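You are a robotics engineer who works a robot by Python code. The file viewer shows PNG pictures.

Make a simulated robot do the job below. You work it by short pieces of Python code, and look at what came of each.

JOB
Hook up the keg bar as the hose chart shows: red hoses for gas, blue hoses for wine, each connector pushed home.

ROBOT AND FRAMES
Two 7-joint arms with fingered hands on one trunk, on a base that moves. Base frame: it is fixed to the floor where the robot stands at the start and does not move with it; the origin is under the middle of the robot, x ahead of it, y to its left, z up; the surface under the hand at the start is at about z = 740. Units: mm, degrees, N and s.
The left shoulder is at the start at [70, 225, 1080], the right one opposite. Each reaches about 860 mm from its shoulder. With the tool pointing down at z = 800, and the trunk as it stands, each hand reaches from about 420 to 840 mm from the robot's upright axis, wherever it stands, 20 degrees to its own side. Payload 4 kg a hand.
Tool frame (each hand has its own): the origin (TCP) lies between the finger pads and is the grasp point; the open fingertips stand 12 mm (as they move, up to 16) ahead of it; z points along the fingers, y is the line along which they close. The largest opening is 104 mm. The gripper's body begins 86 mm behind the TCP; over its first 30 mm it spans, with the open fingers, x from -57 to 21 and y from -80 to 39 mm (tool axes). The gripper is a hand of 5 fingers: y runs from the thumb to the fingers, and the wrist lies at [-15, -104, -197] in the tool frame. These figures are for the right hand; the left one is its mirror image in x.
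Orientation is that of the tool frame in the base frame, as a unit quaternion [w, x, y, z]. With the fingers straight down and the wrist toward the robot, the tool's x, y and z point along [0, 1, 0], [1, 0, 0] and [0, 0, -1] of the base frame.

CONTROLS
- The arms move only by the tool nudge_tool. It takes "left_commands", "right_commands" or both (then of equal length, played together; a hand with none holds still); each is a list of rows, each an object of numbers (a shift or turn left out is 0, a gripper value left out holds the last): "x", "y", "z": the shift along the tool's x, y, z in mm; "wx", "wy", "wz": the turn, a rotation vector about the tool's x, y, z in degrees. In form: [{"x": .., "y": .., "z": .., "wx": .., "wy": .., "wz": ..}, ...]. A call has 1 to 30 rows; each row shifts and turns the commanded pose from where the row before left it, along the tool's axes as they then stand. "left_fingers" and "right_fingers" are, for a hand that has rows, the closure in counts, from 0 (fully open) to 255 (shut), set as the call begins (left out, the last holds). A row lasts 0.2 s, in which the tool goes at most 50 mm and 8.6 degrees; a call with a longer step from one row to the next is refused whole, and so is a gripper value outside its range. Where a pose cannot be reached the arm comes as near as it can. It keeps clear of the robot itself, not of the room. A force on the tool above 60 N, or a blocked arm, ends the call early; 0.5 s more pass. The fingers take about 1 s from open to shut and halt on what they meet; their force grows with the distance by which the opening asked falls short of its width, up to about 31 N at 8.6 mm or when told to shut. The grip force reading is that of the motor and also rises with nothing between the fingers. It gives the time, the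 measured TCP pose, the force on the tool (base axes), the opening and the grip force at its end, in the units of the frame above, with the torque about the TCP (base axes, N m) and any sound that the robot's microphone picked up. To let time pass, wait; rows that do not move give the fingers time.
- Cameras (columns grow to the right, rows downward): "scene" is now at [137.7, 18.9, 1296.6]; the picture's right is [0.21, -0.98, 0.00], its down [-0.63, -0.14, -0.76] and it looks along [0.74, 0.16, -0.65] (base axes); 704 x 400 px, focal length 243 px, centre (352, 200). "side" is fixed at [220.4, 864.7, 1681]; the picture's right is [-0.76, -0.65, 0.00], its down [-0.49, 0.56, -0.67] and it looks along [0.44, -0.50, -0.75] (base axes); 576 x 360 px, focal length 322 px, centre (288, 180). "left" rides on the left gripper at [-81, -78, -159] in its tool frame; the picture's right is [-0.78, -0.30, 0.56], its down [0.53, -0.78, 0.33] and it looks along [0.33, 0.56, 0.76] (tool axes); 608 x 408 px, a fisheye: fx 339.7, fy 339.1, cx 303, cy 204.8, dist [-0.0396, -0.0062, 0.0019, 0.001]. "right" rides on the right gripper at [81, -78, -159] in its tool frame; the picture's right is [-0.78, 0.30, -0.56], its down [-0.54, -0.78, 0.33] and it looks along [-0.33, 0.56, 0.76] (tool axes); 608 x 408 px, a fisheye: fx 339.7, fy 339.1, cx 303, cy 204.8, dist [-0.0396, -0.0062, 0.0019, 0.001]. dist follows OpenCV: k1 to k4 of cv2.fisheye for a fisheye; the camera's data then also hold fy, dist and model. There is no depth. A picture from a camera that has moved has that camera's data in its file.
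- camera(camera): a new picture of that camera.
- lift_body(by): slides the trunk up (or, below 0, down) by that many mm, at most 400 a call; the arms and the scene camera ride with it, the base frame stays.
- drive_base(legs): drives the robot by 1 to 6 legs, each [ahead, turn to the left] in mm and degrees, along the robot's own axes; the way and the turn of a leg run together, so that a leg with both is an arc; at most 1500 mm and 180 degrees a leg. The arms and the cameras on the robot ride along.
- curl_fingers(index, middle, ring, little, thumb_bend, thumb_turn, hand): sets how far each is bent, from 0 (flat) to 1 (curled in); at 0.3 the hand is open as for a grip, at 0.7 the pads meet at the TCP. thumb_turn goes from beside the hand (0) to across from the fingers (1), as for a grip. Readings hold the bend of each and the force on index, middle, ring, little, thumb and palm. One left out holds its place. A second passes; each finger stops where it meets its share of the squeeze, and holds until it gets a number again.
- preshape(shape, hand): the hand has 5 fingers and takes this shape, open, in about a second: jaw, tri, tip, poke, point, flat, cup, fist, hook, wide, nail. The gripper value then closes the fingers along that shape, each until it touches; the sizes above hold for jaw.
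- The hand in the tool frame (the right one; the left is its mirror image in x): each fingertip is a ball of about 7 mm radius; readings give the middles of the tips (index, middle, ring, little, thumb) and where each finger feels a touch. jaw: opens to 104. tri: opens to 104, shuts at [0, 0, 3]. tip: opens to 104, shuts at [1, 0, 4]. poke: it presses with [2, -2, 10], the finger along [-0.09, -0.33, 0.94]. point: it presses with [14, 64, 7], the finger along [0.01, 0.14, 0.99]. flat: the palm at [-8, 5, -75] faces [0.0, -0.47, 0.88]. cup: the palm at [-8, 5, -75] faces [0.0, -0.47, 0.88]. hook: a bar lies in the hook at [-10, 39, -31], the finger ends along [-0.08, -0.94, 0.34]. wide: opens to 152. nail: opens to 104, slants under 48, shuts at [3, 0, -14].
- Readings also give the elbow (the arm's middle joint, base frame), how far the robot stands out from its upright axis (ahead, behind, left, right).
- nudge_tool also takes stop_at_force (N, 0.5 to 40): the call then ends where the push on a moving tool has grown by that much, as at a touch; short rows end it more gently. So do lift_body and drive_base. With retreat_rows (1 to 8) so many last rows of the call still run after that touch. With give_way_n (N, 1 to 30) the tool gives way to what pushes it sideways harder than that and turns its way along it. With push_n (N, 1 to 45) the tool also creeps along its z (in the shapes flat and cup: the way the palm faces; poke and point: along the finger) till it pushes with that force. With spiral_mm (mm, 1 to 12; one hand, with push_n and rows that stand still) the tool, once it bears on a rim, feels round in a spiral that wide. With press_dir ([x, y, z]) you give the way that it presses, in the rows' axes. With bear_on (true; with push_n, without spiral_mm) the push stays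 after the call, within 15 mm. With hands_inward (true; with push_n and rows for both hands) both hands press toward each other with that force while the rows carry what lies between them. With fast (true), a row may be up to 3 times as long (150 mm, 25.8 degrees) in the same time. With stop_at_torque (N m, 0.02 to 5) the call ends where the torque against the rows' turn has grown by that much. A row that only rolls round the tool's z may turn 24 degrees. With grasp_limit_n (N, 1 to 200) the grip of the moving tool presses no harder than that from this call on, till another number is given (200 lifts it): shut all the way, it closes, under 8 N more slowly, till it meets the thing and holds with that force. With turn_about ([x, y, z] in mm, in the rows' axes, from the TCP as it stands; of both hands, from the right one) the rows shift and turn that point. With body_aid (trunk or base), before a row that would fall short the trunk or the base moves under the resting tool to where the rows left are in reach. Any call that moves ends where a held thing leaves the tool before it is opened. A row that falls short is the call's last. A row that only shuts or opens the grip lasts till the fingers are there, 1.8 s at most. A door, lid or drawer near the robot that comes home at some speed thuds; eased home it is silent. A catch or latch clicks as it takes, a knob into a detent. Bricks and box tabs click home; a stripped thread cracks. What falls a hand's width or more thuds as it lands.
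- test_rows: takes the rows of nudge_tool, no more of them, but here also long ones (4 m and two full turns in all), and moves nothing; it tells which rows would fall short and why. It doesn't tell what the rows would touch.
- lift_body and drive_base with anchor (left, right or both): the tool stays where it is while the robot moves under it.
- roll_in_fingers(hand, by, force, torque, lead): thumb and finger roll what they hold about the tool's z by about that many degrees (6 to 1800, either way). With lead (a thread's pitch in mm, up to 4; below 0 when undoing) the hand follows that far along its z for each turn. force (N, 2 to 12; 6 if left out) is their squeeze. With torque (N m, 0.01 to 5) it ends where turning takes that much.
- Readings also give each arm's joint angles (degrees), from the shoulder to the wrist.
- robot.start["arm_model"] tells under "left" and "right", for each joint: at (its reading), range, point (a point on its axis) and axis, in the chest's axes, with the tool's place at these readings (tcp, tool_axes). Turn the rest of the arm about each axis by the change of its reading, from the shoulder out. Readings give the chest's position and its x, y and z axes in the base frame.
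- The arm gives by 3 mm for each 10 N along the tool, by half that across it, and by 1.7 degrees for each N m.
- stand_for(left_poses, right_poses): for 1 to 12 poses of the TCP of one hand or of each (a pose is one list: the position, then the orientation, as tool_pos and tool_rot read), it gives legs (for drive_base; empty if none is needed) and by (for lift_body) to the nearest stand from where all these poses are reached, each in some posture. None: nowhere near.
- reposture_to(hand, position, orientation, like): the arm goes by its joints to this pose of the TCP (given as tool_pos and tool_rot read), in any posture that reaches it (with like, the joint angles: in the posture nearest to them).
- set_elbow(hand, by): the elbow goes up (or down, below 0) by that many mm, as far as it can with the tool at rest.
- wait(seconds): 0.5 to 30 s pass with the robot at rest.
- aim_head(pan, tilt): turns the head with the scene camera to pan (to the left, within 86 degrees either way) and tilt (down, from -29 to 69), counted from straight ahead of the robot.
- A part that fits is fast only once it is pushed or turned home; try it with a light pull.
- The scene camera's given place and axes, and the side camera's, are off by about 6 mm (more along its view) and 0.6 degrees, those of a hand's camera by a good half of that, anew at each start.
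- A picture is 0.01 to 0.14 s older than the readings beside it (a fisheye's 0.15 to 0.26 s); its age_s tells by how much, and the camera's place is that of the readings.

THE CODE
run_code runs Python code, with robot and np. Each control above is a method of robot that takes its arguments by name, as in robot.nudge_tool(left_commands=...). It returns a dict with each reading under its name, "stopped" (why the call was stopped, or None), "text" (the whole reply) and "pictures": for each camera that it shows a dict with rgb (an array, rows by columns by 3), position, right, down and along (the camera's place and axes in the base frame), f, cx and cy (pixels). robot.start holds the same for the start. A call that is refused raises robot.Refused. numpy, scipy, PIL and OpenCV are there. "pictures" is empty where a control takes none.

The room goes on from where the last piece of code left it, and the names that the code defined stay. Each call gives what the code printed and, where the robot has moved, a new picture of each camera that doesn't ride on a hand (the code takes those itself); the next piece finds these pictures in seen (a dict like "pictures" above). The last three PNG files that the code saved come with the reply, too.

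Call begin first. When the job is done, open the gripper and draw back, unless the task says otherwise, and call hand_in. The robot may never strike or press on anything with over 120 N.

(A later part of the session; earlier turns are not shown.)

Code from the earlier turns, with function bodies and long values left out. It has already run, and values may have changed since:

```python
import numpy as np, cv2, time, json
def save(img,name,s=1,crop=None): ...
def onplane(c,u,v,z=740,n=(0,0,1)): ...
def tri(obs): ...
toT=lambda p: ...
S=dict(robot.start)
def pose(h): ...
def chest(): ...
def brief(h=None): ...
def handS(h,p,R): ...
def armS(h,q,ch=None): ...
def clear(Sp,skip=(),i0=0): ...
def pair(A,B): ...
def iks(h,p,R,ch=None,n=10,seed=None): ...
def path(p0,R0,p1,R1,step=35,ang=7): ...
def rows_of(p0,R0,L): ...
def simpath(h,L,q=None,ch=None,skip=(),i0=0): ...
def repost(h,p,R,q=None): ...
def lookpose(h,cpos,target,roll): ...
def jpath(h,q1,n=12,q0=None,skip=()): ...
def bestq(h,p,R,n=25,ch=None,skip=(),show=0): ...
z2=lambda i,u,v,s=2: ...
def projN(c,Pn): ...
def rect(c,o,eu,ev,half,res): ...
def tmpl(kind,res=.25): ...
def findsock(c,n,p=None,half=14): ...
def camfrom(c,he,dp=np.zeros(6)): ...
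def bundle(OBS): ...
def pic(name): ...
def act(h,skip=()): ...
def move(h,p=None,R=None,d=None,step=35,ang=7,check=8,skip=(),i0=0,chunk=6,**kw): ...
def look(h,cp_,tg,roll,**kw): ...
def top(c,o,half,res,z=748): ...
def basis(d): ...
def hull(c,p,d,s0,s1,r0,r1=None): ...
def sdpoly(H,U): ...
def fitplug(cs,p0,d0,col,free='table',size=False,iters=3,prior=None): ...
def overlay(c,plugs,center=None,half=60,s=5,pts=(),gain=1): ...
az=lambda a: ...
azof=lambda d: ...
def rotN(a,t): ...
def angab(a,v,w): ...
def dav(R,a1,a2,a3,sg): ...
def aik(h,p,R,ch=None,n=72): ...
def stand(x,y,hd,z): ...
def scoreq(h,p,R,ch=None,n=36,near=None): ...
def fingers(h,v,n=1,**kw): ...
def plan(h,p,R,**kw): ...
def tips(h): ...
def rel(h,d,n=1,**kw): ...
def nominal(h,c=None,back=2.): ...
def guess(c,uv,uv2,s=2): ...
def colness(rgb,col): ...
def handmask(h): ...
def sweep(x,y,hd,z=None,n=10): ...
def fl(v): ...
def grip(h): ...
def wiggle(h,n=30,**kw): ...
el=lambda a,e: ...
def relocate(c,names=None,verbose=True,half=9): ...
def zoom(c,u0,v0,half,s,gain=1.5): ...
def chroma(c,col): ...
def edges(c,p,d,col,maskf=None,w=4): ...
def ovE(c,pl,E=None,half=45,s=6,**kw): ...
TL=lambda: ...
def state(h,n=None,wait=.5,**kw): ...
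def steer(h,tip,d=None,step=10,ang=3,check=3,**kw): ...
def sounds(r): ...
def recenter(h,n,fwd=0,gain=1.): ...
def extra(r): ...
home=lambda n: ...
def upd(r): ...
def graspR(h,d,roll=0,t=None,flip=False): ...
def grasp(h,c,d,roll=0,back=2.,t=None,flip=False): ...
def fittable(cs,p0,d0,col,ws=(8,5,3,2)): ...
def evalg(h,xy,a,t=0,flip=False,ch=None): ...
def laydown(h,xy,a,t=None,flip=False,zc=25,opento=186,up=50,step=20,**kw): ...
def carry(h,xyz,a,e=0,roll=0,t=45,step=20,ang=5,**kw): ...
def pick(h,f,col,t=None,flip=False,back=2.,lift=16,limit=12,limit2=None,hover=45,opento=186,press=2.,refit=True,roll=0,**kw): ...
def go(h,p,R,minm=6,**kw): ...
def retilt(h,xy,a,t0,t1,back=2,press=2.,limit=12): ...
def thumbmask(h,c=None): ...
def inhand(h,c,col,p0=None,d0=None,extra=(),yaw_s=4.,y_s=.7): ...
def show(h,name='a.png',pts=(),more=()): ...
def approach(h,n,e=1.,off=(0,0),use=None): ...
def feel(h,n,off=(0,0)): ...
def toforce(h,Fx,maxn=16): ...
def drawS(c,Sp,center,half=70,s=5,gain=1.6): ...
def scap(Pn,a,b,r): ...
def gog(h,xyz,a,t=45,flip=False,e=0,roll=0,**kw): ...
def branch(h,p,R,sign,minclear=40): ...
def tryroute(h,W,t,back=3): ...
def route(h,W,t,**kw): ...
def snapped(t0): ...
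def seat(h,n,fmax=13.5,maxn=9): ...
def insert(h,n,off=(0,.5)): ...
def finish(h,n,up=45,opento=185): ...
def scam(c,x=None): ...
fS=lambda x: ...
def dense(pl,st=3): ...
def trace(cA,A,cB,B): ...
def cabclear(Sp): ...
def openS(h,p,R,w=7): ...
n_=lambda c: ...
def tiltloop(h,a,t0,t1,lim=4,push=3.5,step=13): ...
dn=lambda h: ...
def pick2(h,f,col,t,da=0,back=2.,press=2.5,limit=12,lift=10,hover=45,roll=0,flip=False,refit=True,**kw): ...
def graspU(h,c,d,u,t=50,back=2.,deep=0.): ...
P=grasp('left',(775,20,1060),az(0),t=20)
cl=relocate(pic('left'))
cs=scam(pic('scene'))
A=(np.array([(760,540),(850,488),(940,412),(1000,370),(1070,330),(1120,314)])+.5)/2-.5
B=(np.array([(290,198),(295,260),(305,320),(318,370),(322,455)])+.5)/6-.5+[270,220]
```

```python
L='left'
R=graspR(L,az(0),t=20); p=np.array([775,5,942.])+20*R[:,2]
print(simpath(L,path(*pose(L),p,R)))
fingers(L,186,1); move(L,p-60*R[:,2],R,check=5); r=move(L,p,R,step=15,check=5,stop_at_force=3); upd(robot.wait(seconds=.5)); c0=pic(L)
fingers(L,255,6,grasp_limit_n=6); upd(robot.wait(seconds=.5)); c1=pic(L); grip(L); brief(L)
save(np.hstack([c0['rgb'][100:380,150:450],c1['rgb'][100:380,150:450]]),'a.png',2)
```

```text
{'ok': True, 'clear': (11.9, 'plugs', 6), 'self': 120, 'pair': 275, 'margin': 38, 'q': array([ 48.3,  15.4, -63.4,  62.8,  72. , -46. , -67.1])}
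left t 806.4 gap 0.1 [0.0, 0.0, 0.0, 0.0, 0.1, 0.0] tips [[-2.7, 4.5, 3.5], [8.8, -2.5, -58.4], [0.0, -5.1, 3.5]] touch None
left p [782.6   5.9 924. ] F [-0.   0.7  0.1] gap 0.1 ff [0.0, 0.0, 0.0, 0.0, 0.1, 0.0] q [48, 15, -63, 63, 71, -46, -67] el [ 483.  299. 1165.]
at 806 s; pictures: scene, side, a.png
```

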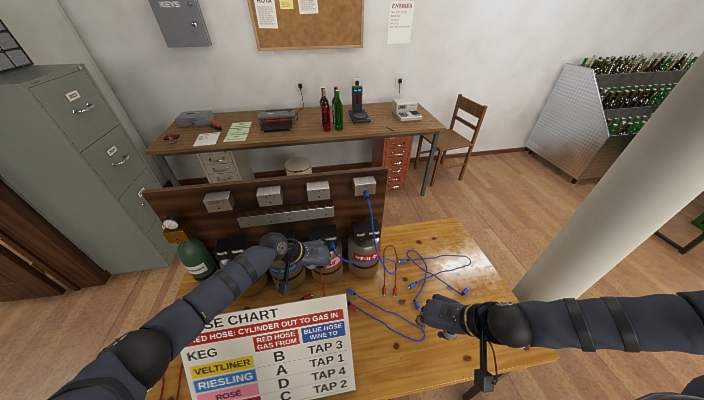

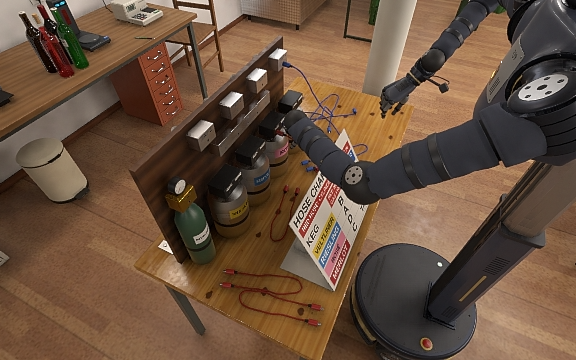

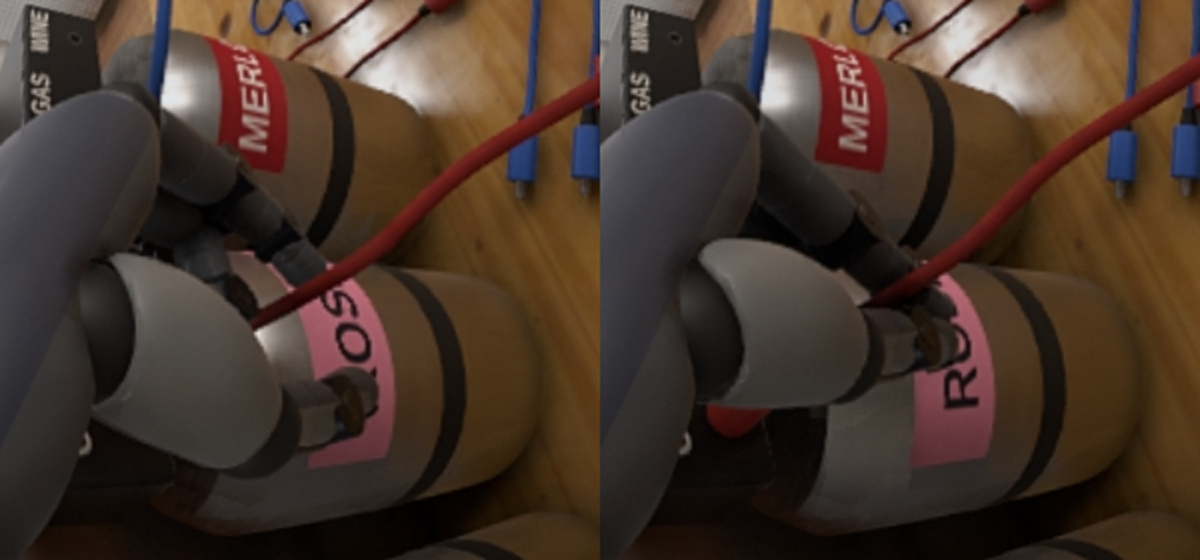

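```python
ims=[]
for xyz,a in [((755,5,985),0),((720,-10,1060),10),((700,-50,1130),20)]:
    r=move(L,xyz,graspR(L,az(a),t=20),step=20,check=5,stop_at_force=3.5); print(pose(L)[0],toT(S['left_force']),S['left_finger_gap'],S['left_finger forces'])
    ims.append(pic(L)['rgb'])
    if r['stopped']: break
save(np.hstack(ims),'a.png')
```

```text
STOP stopped in row 4 (left hand): the force on the tool changed by as much as was asked; the commanded pose now lies on the row's line, as far along as the tool got
[757.7   5.2 972.9] [ 1.2 -0.  -0.5] 0.1 [0.0, 0.1, 0.0, 0.0, 0.0, 0.0]
at 812 s; pictures: scene, side, a.png
```

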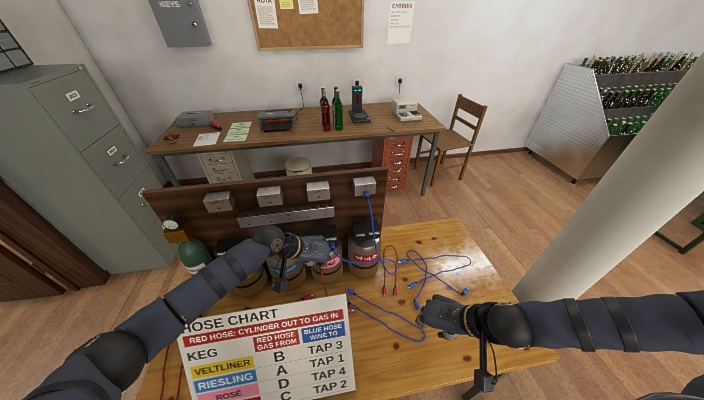

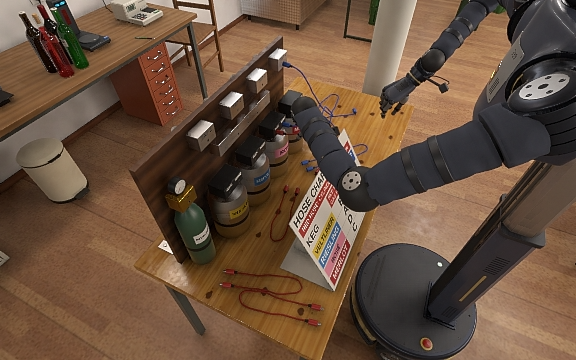

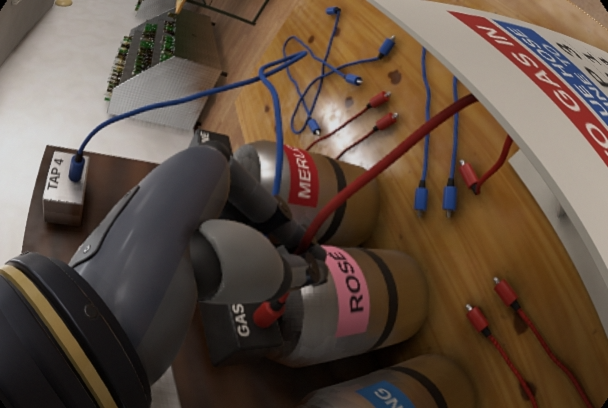

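```python
for ro in (40,-40): print(ro,graspR(L,az(0),ro,t=20).round(2)[:,2])
```

```text
40 [ 0.3  0.6 -0.7]
-40 [ 0.3 -0.6 -0.7]
at 812 s; pictures: none, as the robot has not moved
```

```python
ims=[]
for xyz,a,ro in [((745,0,1020),0,-15),((720,-15,1075),5,-40),((700,-50,1135),15,-45)]:
    r=move(L,xyz,graspR(L,az(a),ro,t=20),step=20,check=5,stop_at_force=5); print(pose(L)[0],toT(S['left_force']),S['left_finger_gap'],S['left_finger forces'],np.round(S['left_joint angles']))
    ims.append(pic(L)['rgb'])
    if r['stopped']: break
save(np.hstack(ims),'a.png')
```

```text
STOP stopped in row 2 (left hand): the force on the tool changed by as much as was asked; the commanded pose now lies on the row's line, as far along as the tool got
[754.6   3.1 989.9] [ 0.9  0.1 -1.4] 0.1 [0.0, 0.0, 0.1, 0.1, 0.0, 0.0] [ 48.  23. -61.  80.  72. -49. -57.]
at 814 s; pictures: scene, side, a.png
```

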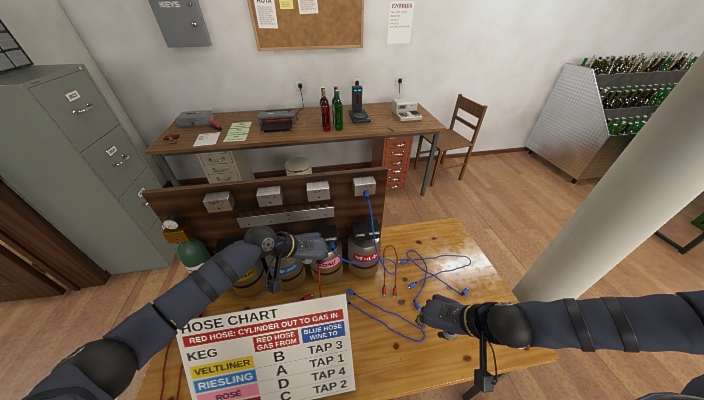

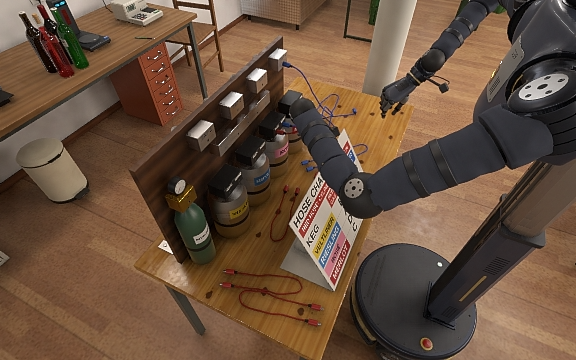

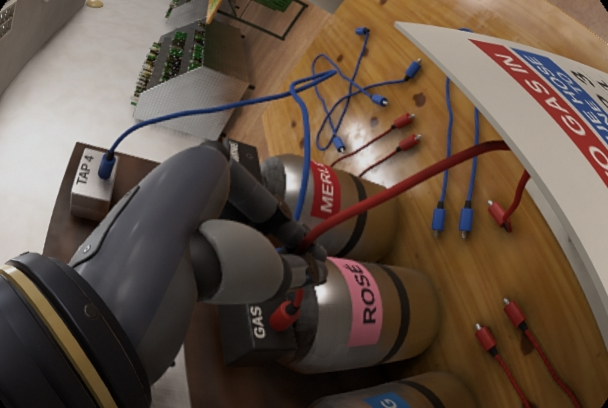

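```python
print([l for l in r['text'].split('\n') if 'left' in l])
r=upd(robot.wait(seconds=1)); print(toT(S['left_mean force']),S['left_torque'],S['left_finger forces'],S.get('left_touch'))
cl=relocate(pic(L)); save(np.hstack([overlay(cl,[home('G3')],center=None,half=90,s=4,gain=1.6)]),'a.png'); print(pose(L)[0], act(L))
```

```text
['left_tool_pos: [726.7, 203.4, 989.9]', 'left_tool_rot: [0.026, 0.974, 0.145, 0.175]', 'left_force: [0.8, 0.3, -1.4]', 'left_torque: [0.03, 0.04, 0.0]', 'left_finger_gap: 0.1', 'left_grip_force: 6.5', 'left_shape: tip', 'left_bend: [0.69, 1.0, 1.0, 1.0, 0.7, 1.0]', 'left_finger forces: [0.0, 0.0, 0.1, 0.1, 0.0, 0.0]', 'left_fingertips: [[-3.0, 3.3, 3.6], [8.8, -2.5, -58.4], [24.7, -4.4, -64.8], [37.2, -6.5, -69.7], [1.0, -5.3, 4.5]]', 'left_joint angles: [47.9, 23.0, -61.1, 79.8, 72.0, -48.6, -57.1]', 'left_elbow: [369.3, 454.4, 1176.9]', "left joints allow a turn about the tool's z of: [140.0, -90.0]", 'trunk travel left (down, up): [-873.0, 67.0]', "stopped in row 2 (left hand): the force on the tool changed by as much as was asked; the commanded pose now lies on the row's line, as far along as the tool got"]
[ 1.8  0.1 -1.7] [0.01, 0.05, 0.03] [0.0, 0.1, 0.0, 0.0, 0.1, 0.0] None
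relocate: too few 1
[754.2   2.7 989.9] ((46.5, 'plugs', 1), (114.5, 'chart', 21))
at 816 s; pictures: scene, side, a.png
```

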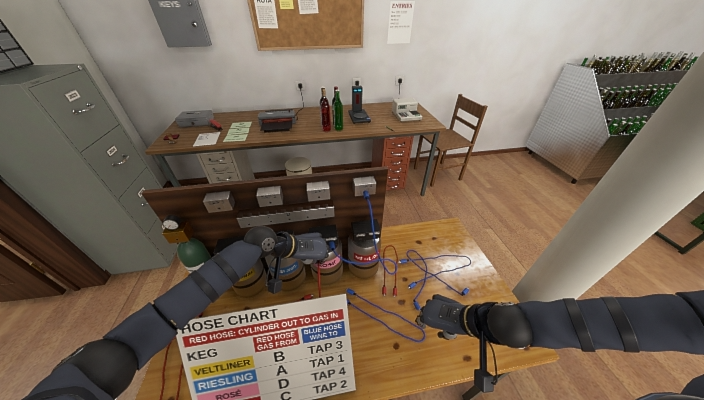

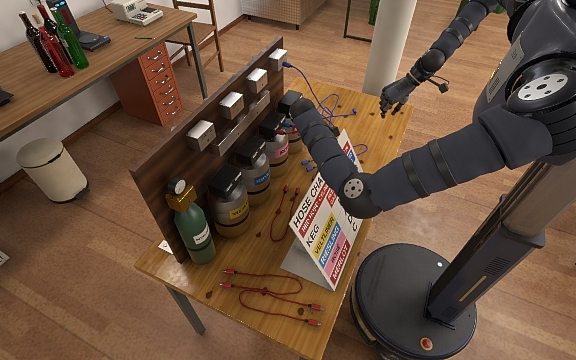

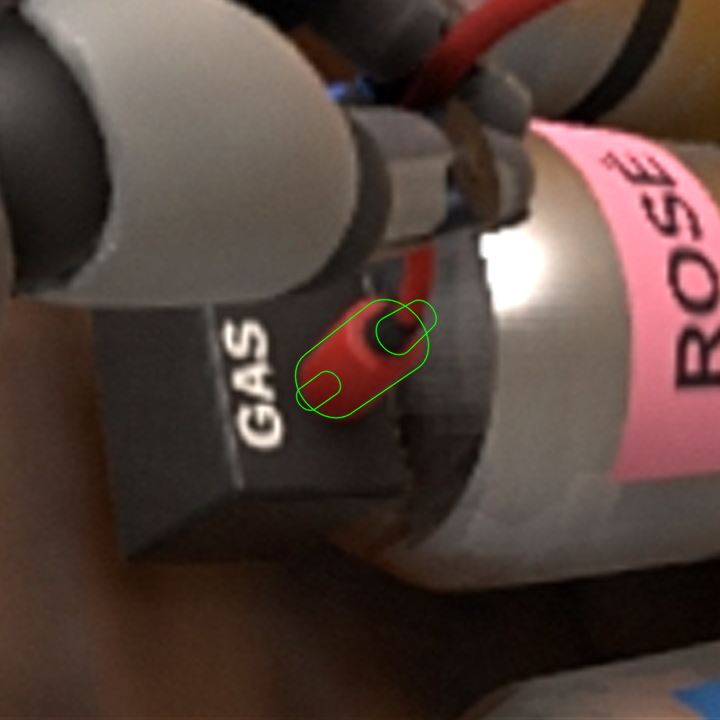

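```python
p0=pose(L)[0]
for xyz,a,ro,t in [((760,3,980),0,-30,10),((760,0,985),0,-50,5)]:
    R=graspR(L,az(a),ro,t=t); print(simpath(L,path(*pose(L),np.array(xyz,float),R)))
    r=move(L,xyz,R,step=20,check=5); upd(robot.wait(seconds=.5)); print(pose(L)[0],toT(S['left_mean force']))
ims=[pic(L)['rgb']]
for i in range(4):
    r=rel(L,(-7,-2,11),2); print(pose(L)[0],toT(S['left_force']))
    if np.linalg.norm(S['left_force'])>4: break
ims.append(pic(L)['rgb']); save(np.hstack(ims),'a.png',1.3)
```

```text
{'ok': True, 'clear': (36.2, 'plugs', 1), 'self': 117, 'pair': 268, 'margin': 41, 'q': array([ 41.5,  18.1, -46.7,  59.8, 107.5, -55.6, -91.7])}
[759.3   4.  981.2] [-1.6  0.1  0.4]
{'ok': True, 'clear': (9.2, 'chart', 18), 'self': 97, 'pair': 288, 'margin': 32, 'q': array([  43. ,    8.7,  -35.1,   34. ,  122.9,  -74.5, -112. ])}
[760.7  -1.2 985.5] [-0.8  0.1  0.2]
[754.3  -1.7 995. ] [ 2.8 -0.9 -2.6]
[ 749.4   -3.7 1003.4] [ 7.5 -0.5 -5.8]
at 821 s; pictures: scene, side, a.png
```

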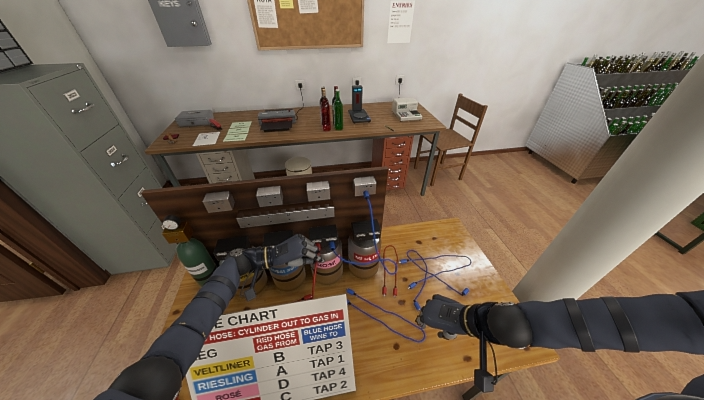

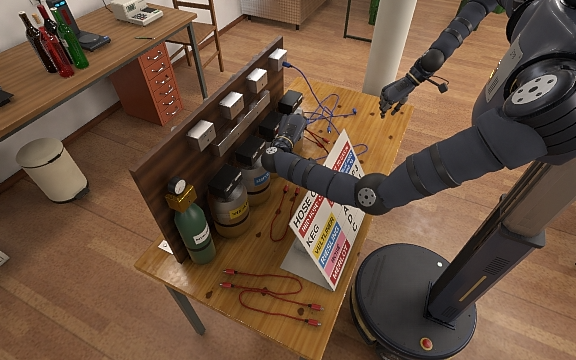

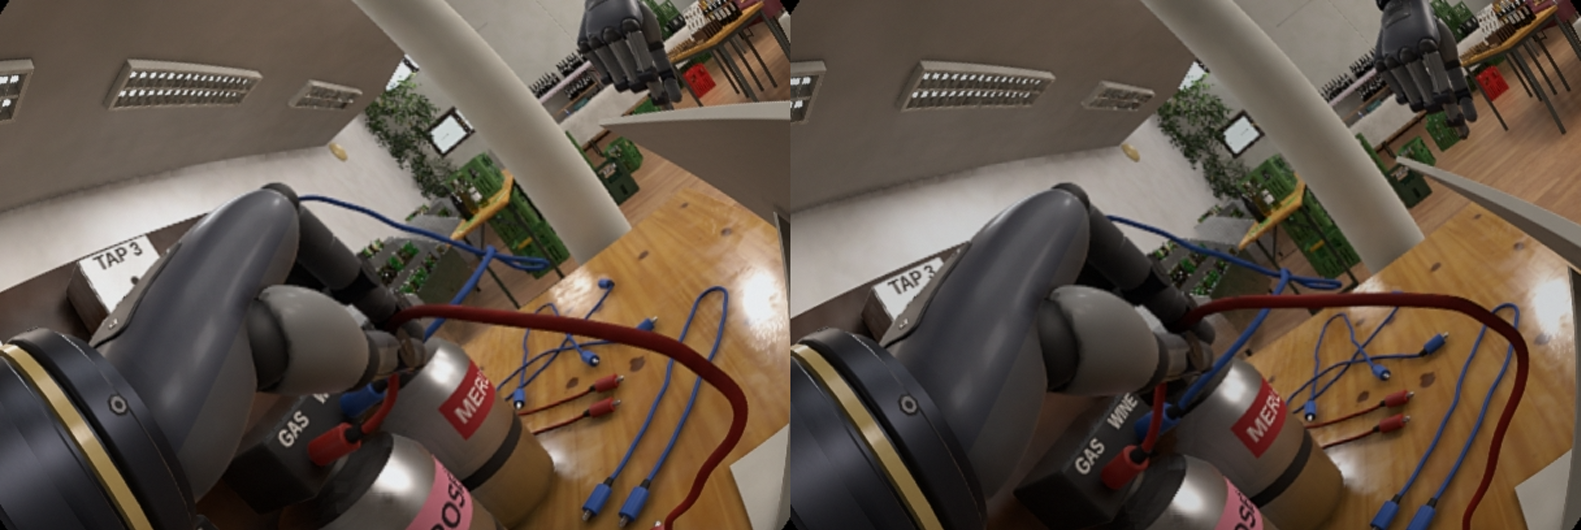

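```python
rel(L,(11,3,-18),3); print(pose(L)[0],toT(S['left_force']))
fingers(L,232,5); upd(robot.wait(seconds=.5)); print(toT(S['left_mean force'])); grip(L)
ims=[pic(L)['rgb']]
for i in range(4):
    r=rel(L,(-5,-2,9),2,stop_at_force=3); print(pose(L)[0],toT(S['left_force']))
    if r['stopped']: break
ims.append(pic(L)['rgb']); save(np.hstack(ims),'a.png',1.3)
```

```text
[756.7  -2.1 990.8] [-0.9  0.7  0.1]
[-0.6  0.2  0.2]
left t 824.6 gap 10.0 [0.0, 0.0, 0.0, 0.0, 0.0, 0.0] tips [[-1.3, 11.7, 4.0], [8.8, -4.0, -47.1], [-0.3, -11.9, 2.8]] touch None
[752.   -1.6 997.8] [ 0.8 -0.7 -1. ]
[ 747.1   -5.1 1008.6] [ 0.9  0.3 -1.8]
[ 742.2   -7.5 1016.2] [ 0.3  0.2 -0.6]
[ 737.   -10.6 1026.2] [ 0.3 -0.3 -1.6]
at 828 s; pictures: scene, side, a.png
```

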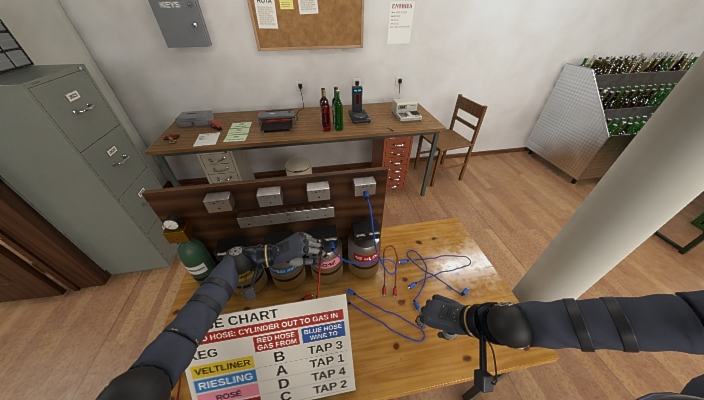

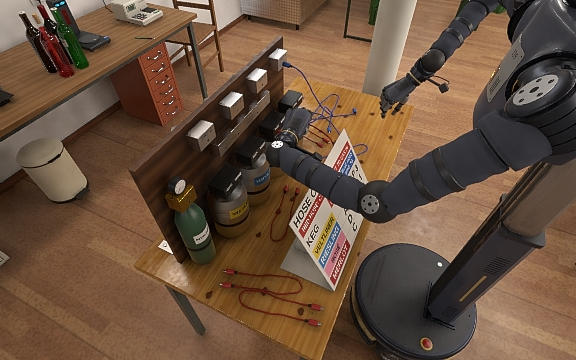

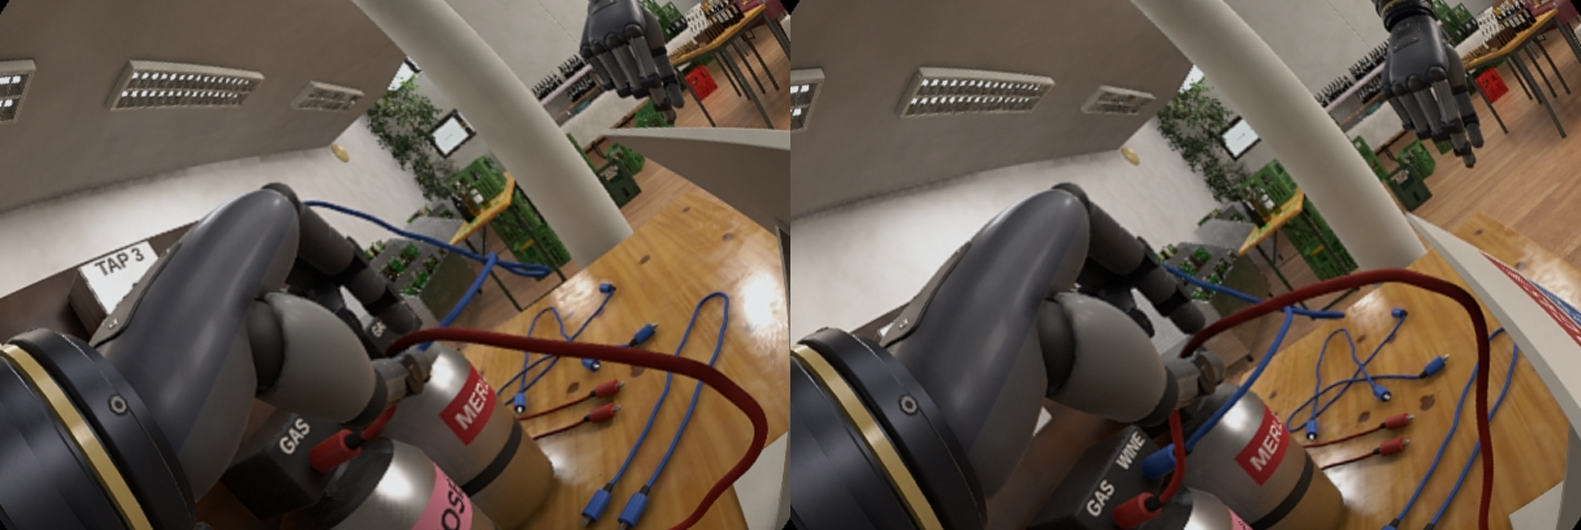

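```python
W=[((728,-30,1060),el(12,-10),-58,5),((715,-65,1110),el(28,-15),-62,0),((700,-95,1160),el(40,-15),-62,0)]
q=None; pr=pose(L)
for xyz,d,ro,t in W:
    P=(np.array(xyz,float),graspR(L,d,ro,t=t)); s=simpath(L,path(*pr,*P),q=q); q=s['q']; pr=P; print(s,scoreq(L,*P))
ims=[]
for xyz,d,ro,t in W[:2]:
    r=move(L,xyz,graspR(L,d,ro,t=t),step=15,ang=5,check=5,stop_at_force=4); print(pose(L)[0],toT(S['left_force']),np.round(S['left_joint angles']))
    ims.append(pic(L)['rgb'])
    if r['stopped']: break
save(np.hstack(ims),'a.png',1.3)
```

```text
{'ok': True, 'clear': (24.3, 'chart', 20), 'self': 83, 'pair': 263, 'margin': 39, 'q': array([ 26.3,  16.1, -32.5,  73.6, 123. , -49.1, -87.4])} (32.001241229351734, array([  70. ,   28.5, -115. ,   73.6,   50.4,   46.1,   30.7]))
{'ok': True, 'clear': (33.0, 'chart', 20), 'self': 71, 'pair': 237, 'margin': 39, 'q': array([ 19.6,  15.9, -35.3,  90.9, 117.6, -25.3, -74.5])} (45.0, array([ 59.3,  32.8, -96.6,  90.9,  72.1,  30.6,   5.8]))
{'ok': True, 'clear': (84.0, 'chart', 17), 'self': 91, 'pair': 223, 'margin': 39, 'q': array([ 38.6,  27.9, -68.7, 105.4, 121.6,  19.5, -62.8])} (38.56689410976935, array([ 19.4,  15.7, -43.4, 105.4,  24.5,  -9. ,  16.4]))
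[ 727.2  -30.  1059.7] [ 1.  -0.1 -1.3] [ 26.  16. -32.  73. 122. -50. -87.]
[ 717.   -63.  1107.6] [ 1.1  0.2 -0.5] [ 20.  16. -35.  90. 118. -26. -75.]
at 837 s; pictures: scene, side, a.png
```

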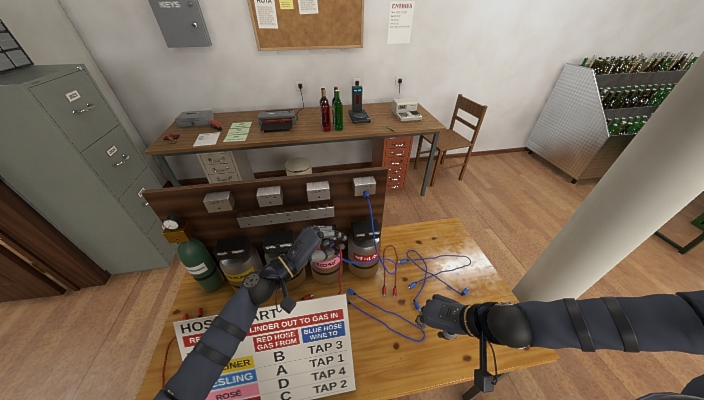

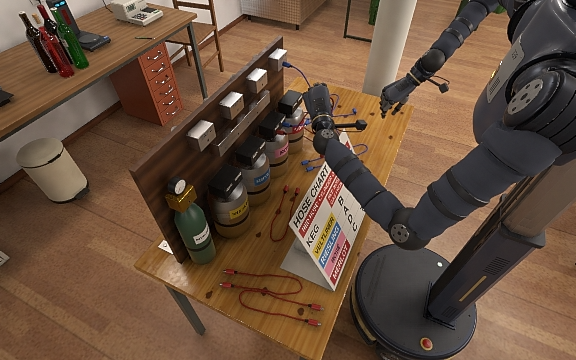

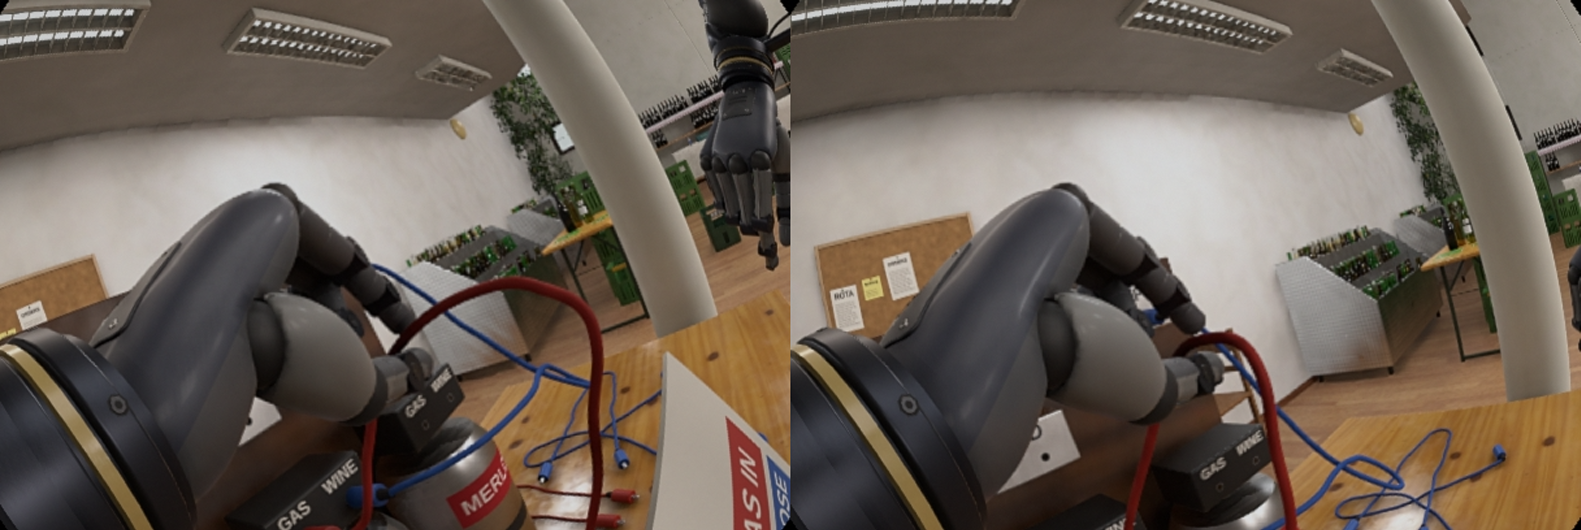

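```python
for xyz,d,ro,t in [W[2],((692,-112,1198),el(42,-15),-62,0)]:
    r=move(L,xyz,graspR(L,d,ro,t=t),step=15,ang=5,check=5,stop_at_force=4); print(pose(L)[0],toT(S['left_force']),np.round(S['left_joint angles']))
    if r['stopped']: break
upd(robot.wait(seconds=1.5)); cl=pic(L); cs=scam(pic('scene')); save(cl,'a.png',2); save(cs,'b.png',5,crop=(290,170,450,340))
```

```text
STOP stopped in row 4 (left hand): the force on the tool changed by as much as was asked; the commanded pose now lies on the row's line, as far along as the tool got
[ 705.   -84.5 1142.2] [ 3.3  1.1 -4.2] [ 26.  22. -50. 100. 106.  -2. -56.]
at 843 s; pictures: scene, side, a.png, b.png
```

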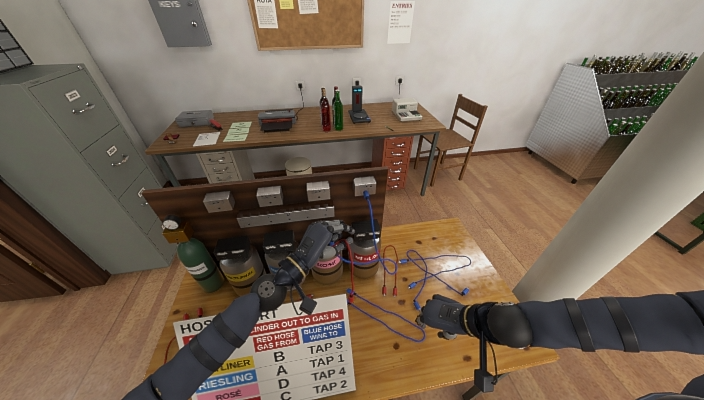

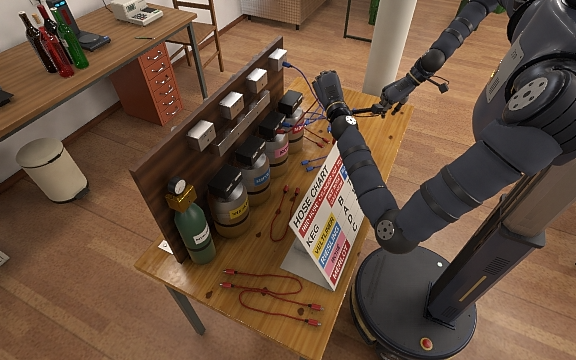

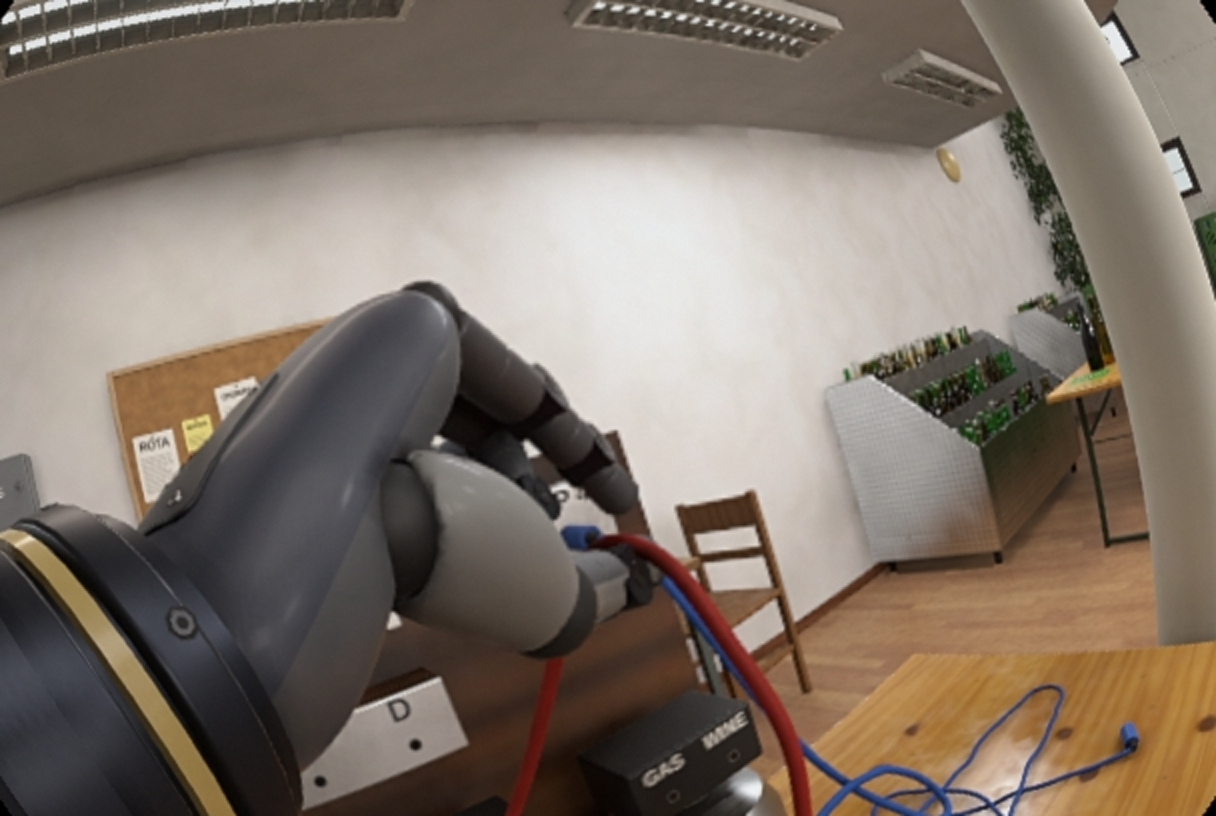

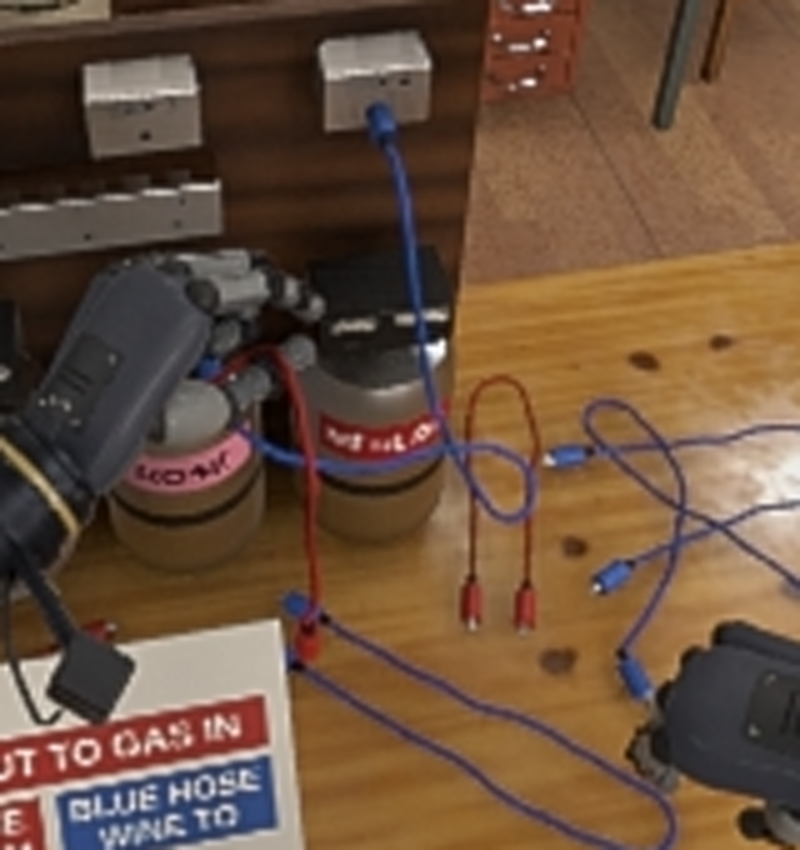

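```python
rel(L,(3,2,-6),1); print(toT(S['left_force']))
for xyz,d,ro,t in [((675,-105,1115),el(38,-10),-62,0),((650,-135,1125),el(42,-10),-62,0)]:
    r=move(L,xyz,graspR(L,d,ro,t=t),step=15,ang=5,check=5,stop_at_force=5); print(pose(L)[0],toT(S['left_force']),np.round(S['left_joint angles']),act(L))
    if r['stopped']: break
upd(robot.wait(seconds=1.5)); print(toT(S['left_mean force'])); cl=pic(L); cs=scam(pic('scene')); cr=pic('right'); save(cr,'a.png',2); save(cs,'b.png',5,crop=(290,200,450,370))
```

```text
[ 0.6  0.7 -1.6]
STOP stopped in row 4 (left hand): the force on the tool changed by as much as was asked; the commanded pose now lies on the row's line, as far along as the tool got
[ 680.2 -101.6 1113.6] [ 4.1  1.4 -4.3] [ 20.  20. -52. 102.  98.   3. -60.] ((80.7, 'chart', 16), (102.1, 'chart', 20))
[ 3.8  2.5 -4.6]
at 851 s; pictures: scene, side, a.png, b.png
```

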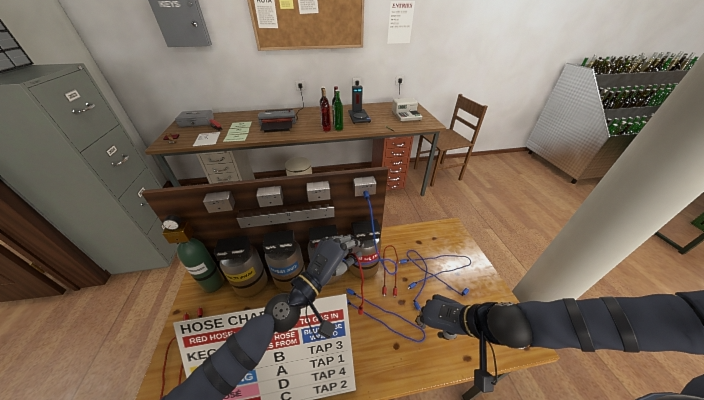

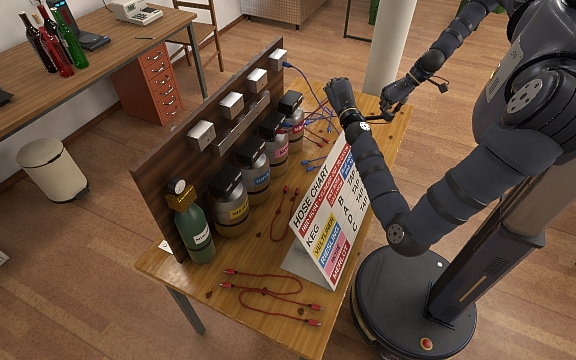

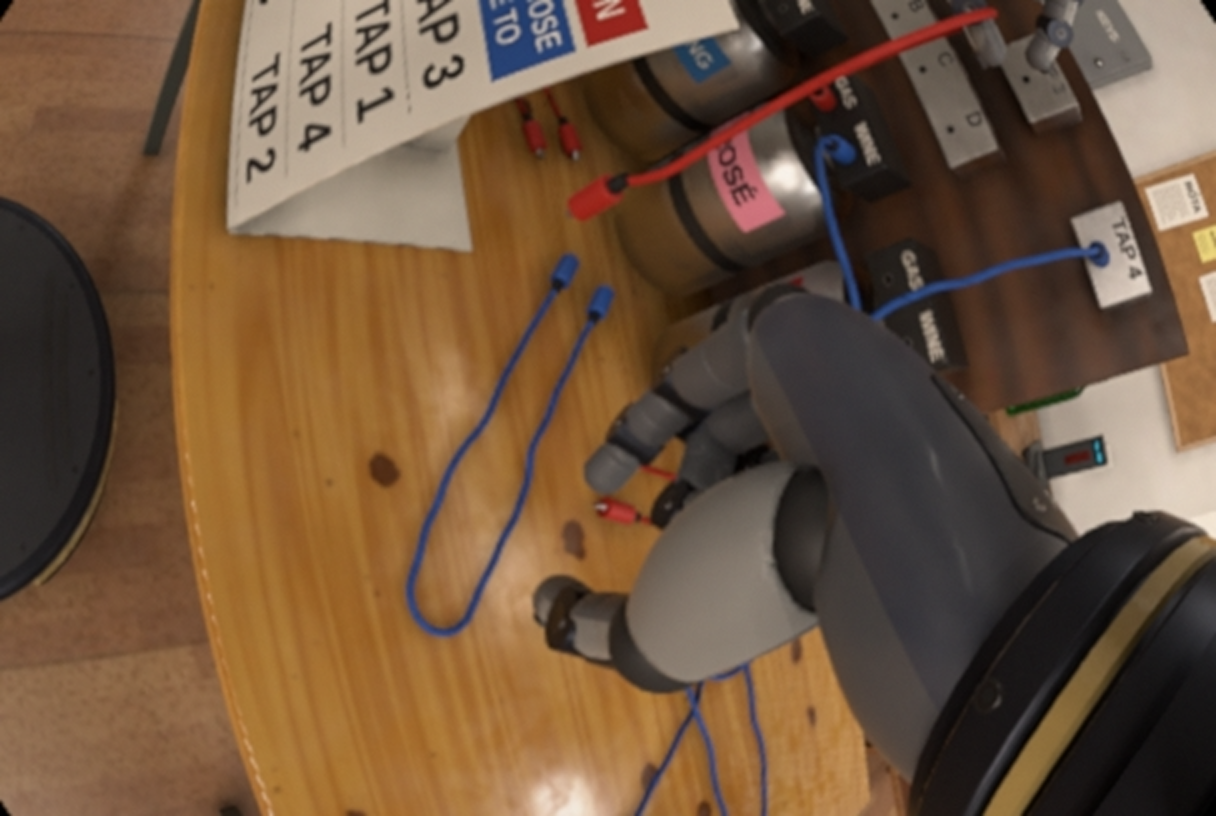

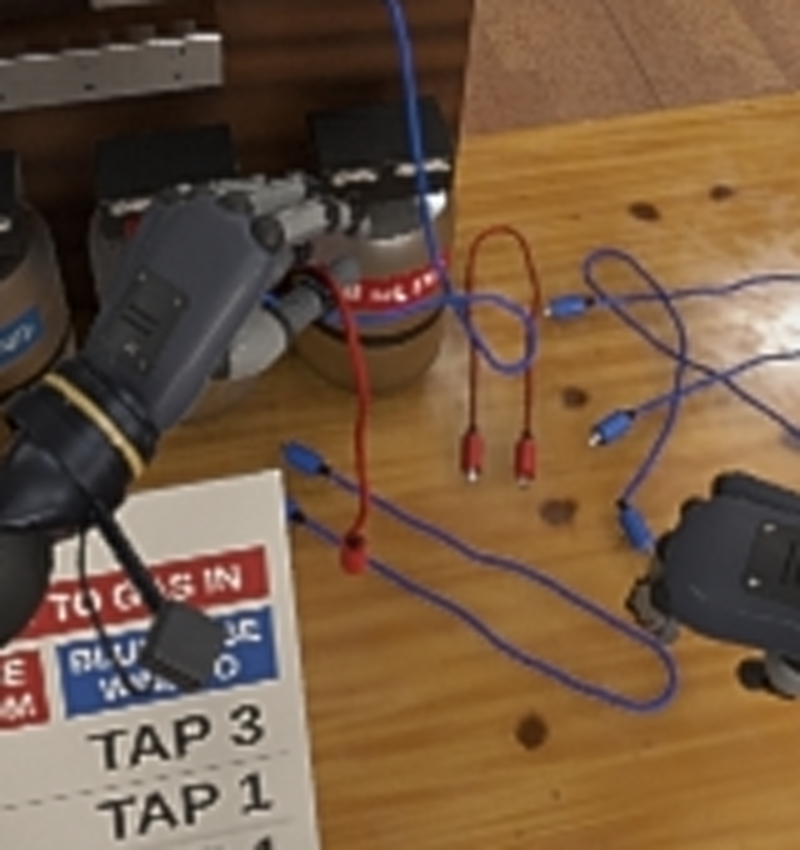

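```python
rel(L,(4,3,-5),1); upd(robot.wait(seconds=1.5)); print(toT(S['left_mean force']))
U=lambda u,v,s=2,o=(0,0):((u+.5)/s-.5+o[0],(v+.5)/s-.5+o[1])
pc,e=tri([(cr,*U(593,198)),(cs,*U(355,556,5,(290,200)))]); print(pc,e)
pr_,e=tri([(cr,*U(624,180)),(cs,*U(357,535,5,(290,200)))]); print(pr_,e)
cr=relocate(pic('right')); cs=scam(pic('scene')); cl=pic(L)
g=fitplug([cr,cs],pc+[4,3,-5],el(-60,-70),'r',free='all',iters=4); print(g[0],g[1],azof(g[1]),np.degrees(np.arcsin(g[1][2])),g[2])
save(np.hstack([overlay(cr,[g],half=40,s=6),overlay(cs,[g],half=20,s=12)]),'a.png')
```

```text
[ 1.2  0.8 -1.5]
[ 625.2 -100.8  898.5] [0.6, 0.6]
[ 626.4 -101.5  920.5] [1.2, 1.2]
relocate: too few 0
[631.6 -96.  892.6] [ 0.2  0.1 -1. ] 28.554427994545375 -78.84737420228764 0.06759248184612816
at 854 s; pictures: scene, side, a.png
```

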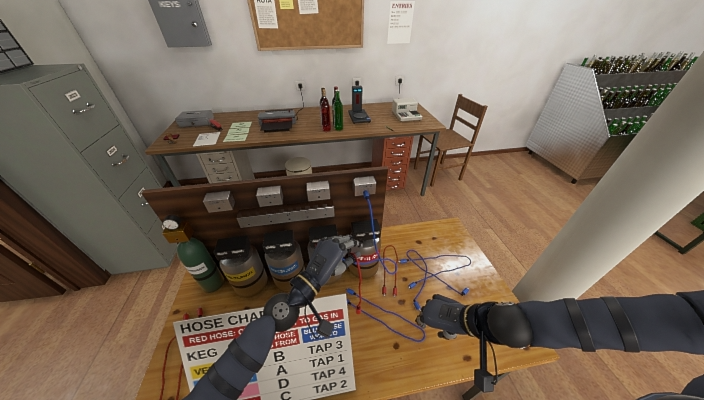

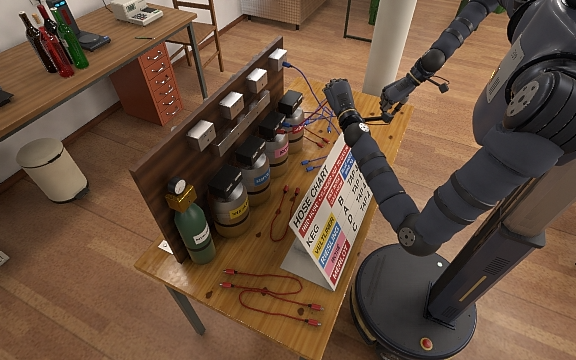

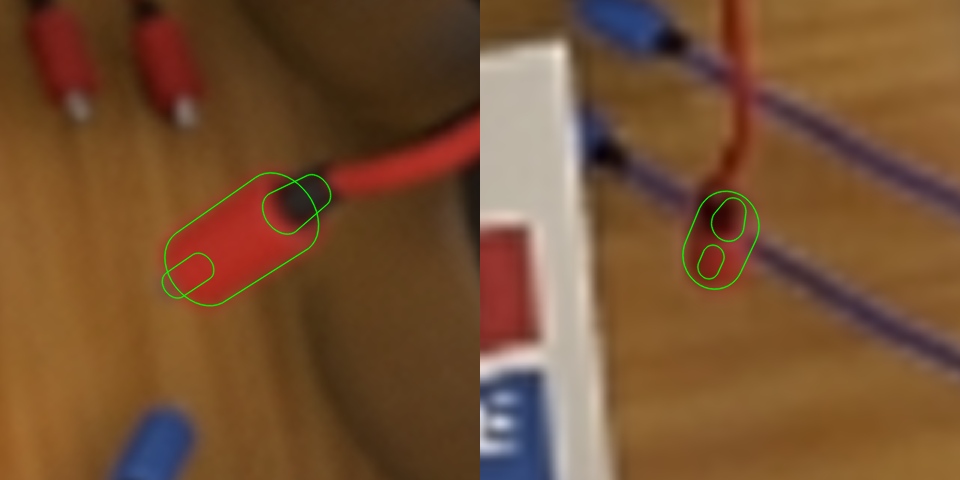

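```python
h='right'; AL=armS(L,S['left_joint angles'])
for ua in (-30,-45,-60,-75,-90,-105):
    P=graspU(h,g[0],g[1],az(ua),t=55,deep=1.5); sc_,q=scoreq(h,*P,near=np.array(S['right_joint angles'])); A=handS(h,*P)
    print(ua,round(sc_),q.round(),clear(openS(h,*P)),round(pair(A,AL)),cabclear(A),simpath(h,path(*pose(h),*P))['margin'])
```

```text
-30 45 [ 53.  40. -92.  73. -42.  39. 117.] (34.8, 'chart', 3) 92 {'b3': (31, 13)} 1
-45 45 [ 51.  44. -95.  81. -32.  24. 117.] (42.9, 'chart', 3) 106 {'b3': (47, 8)} 8
-60 45 [  51.   48. -100.   88.    5.    9.   90.] (47.1, 'chart', 1) 114 {'b3': (61, 8)} 19
-75 45 [ 31.  49. -77.  94.   2.  -3.  90.] (41.7, 'chart', 1) 118 {'b3': (69, 4)} 18
-90 45 [  5.  40. -46.  99.  12. -15.  70.] (36.6, 'chart', 1) 106 {'b3': (74, 3)} 17
-105 41 [ -9.  25. -27. 103.   2. -23.  68.] (31.3, 'chart', 10) 88 {'b3': (78, 3)} 17
at 854 s; pictures: none, as the robot has not moved
```

```python
u=az(-75); P=graspU(h,g[0],g[1],u,t=55,deep=1.5)
fingers(h,160,1); print(simpath(h,path(*pose(h),P[0]+u*45,P[1])))
move(h,P[0]+u*45,P[1]); upd(robot.wait(seconds=.7)); c1=pic(h); brief(h)
g1=fitplug([c1,cr],g[0],g[1],'r',free='all',iters=3); print(g1, azof(g1[1]),np.degrees(np.arcsin(g1[1][2])))
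g2=fitplug([c1],g1[0],g1[1],'r',free='all',iters=2); print(g2)
save(np.hstack([overlay(c1,[g1],half=45,s=6),overlay(cr,[g1],half=45,s=6)]),'a.png'); save(c1,'b.png',1.5)
```

```text
{'ok': True, 'clear': (85.6, 'chart', 1), 'self': 111, 'pair': 127, 'margin': 18, 'q': array([ 34.1,  52.8, -80.1,  90.9,  10.4,   3.4,  84.9])}
right p [ 640.8 -140.5  898.7] F [ 0.1 -0.  -0.6] gap 39.7 ff [0.0, 0.0, 0.0, 0.0, 0.0, 0.0] q [34, 53, -80, 91, 14, 4, 80] el [ 366. -476. 1199.]
(array([636.6, -93.1, 887.1]), array([-0., -0., -1.]), 0.09918614411519452) -138.92891975016485 -88.66189678846165
(array([636.7, -93.2, 886.6]), array([-0., -0., -1.]), 0.0653625340735679)
at 861 s; pictures: scene, side, a.png, b.png
```

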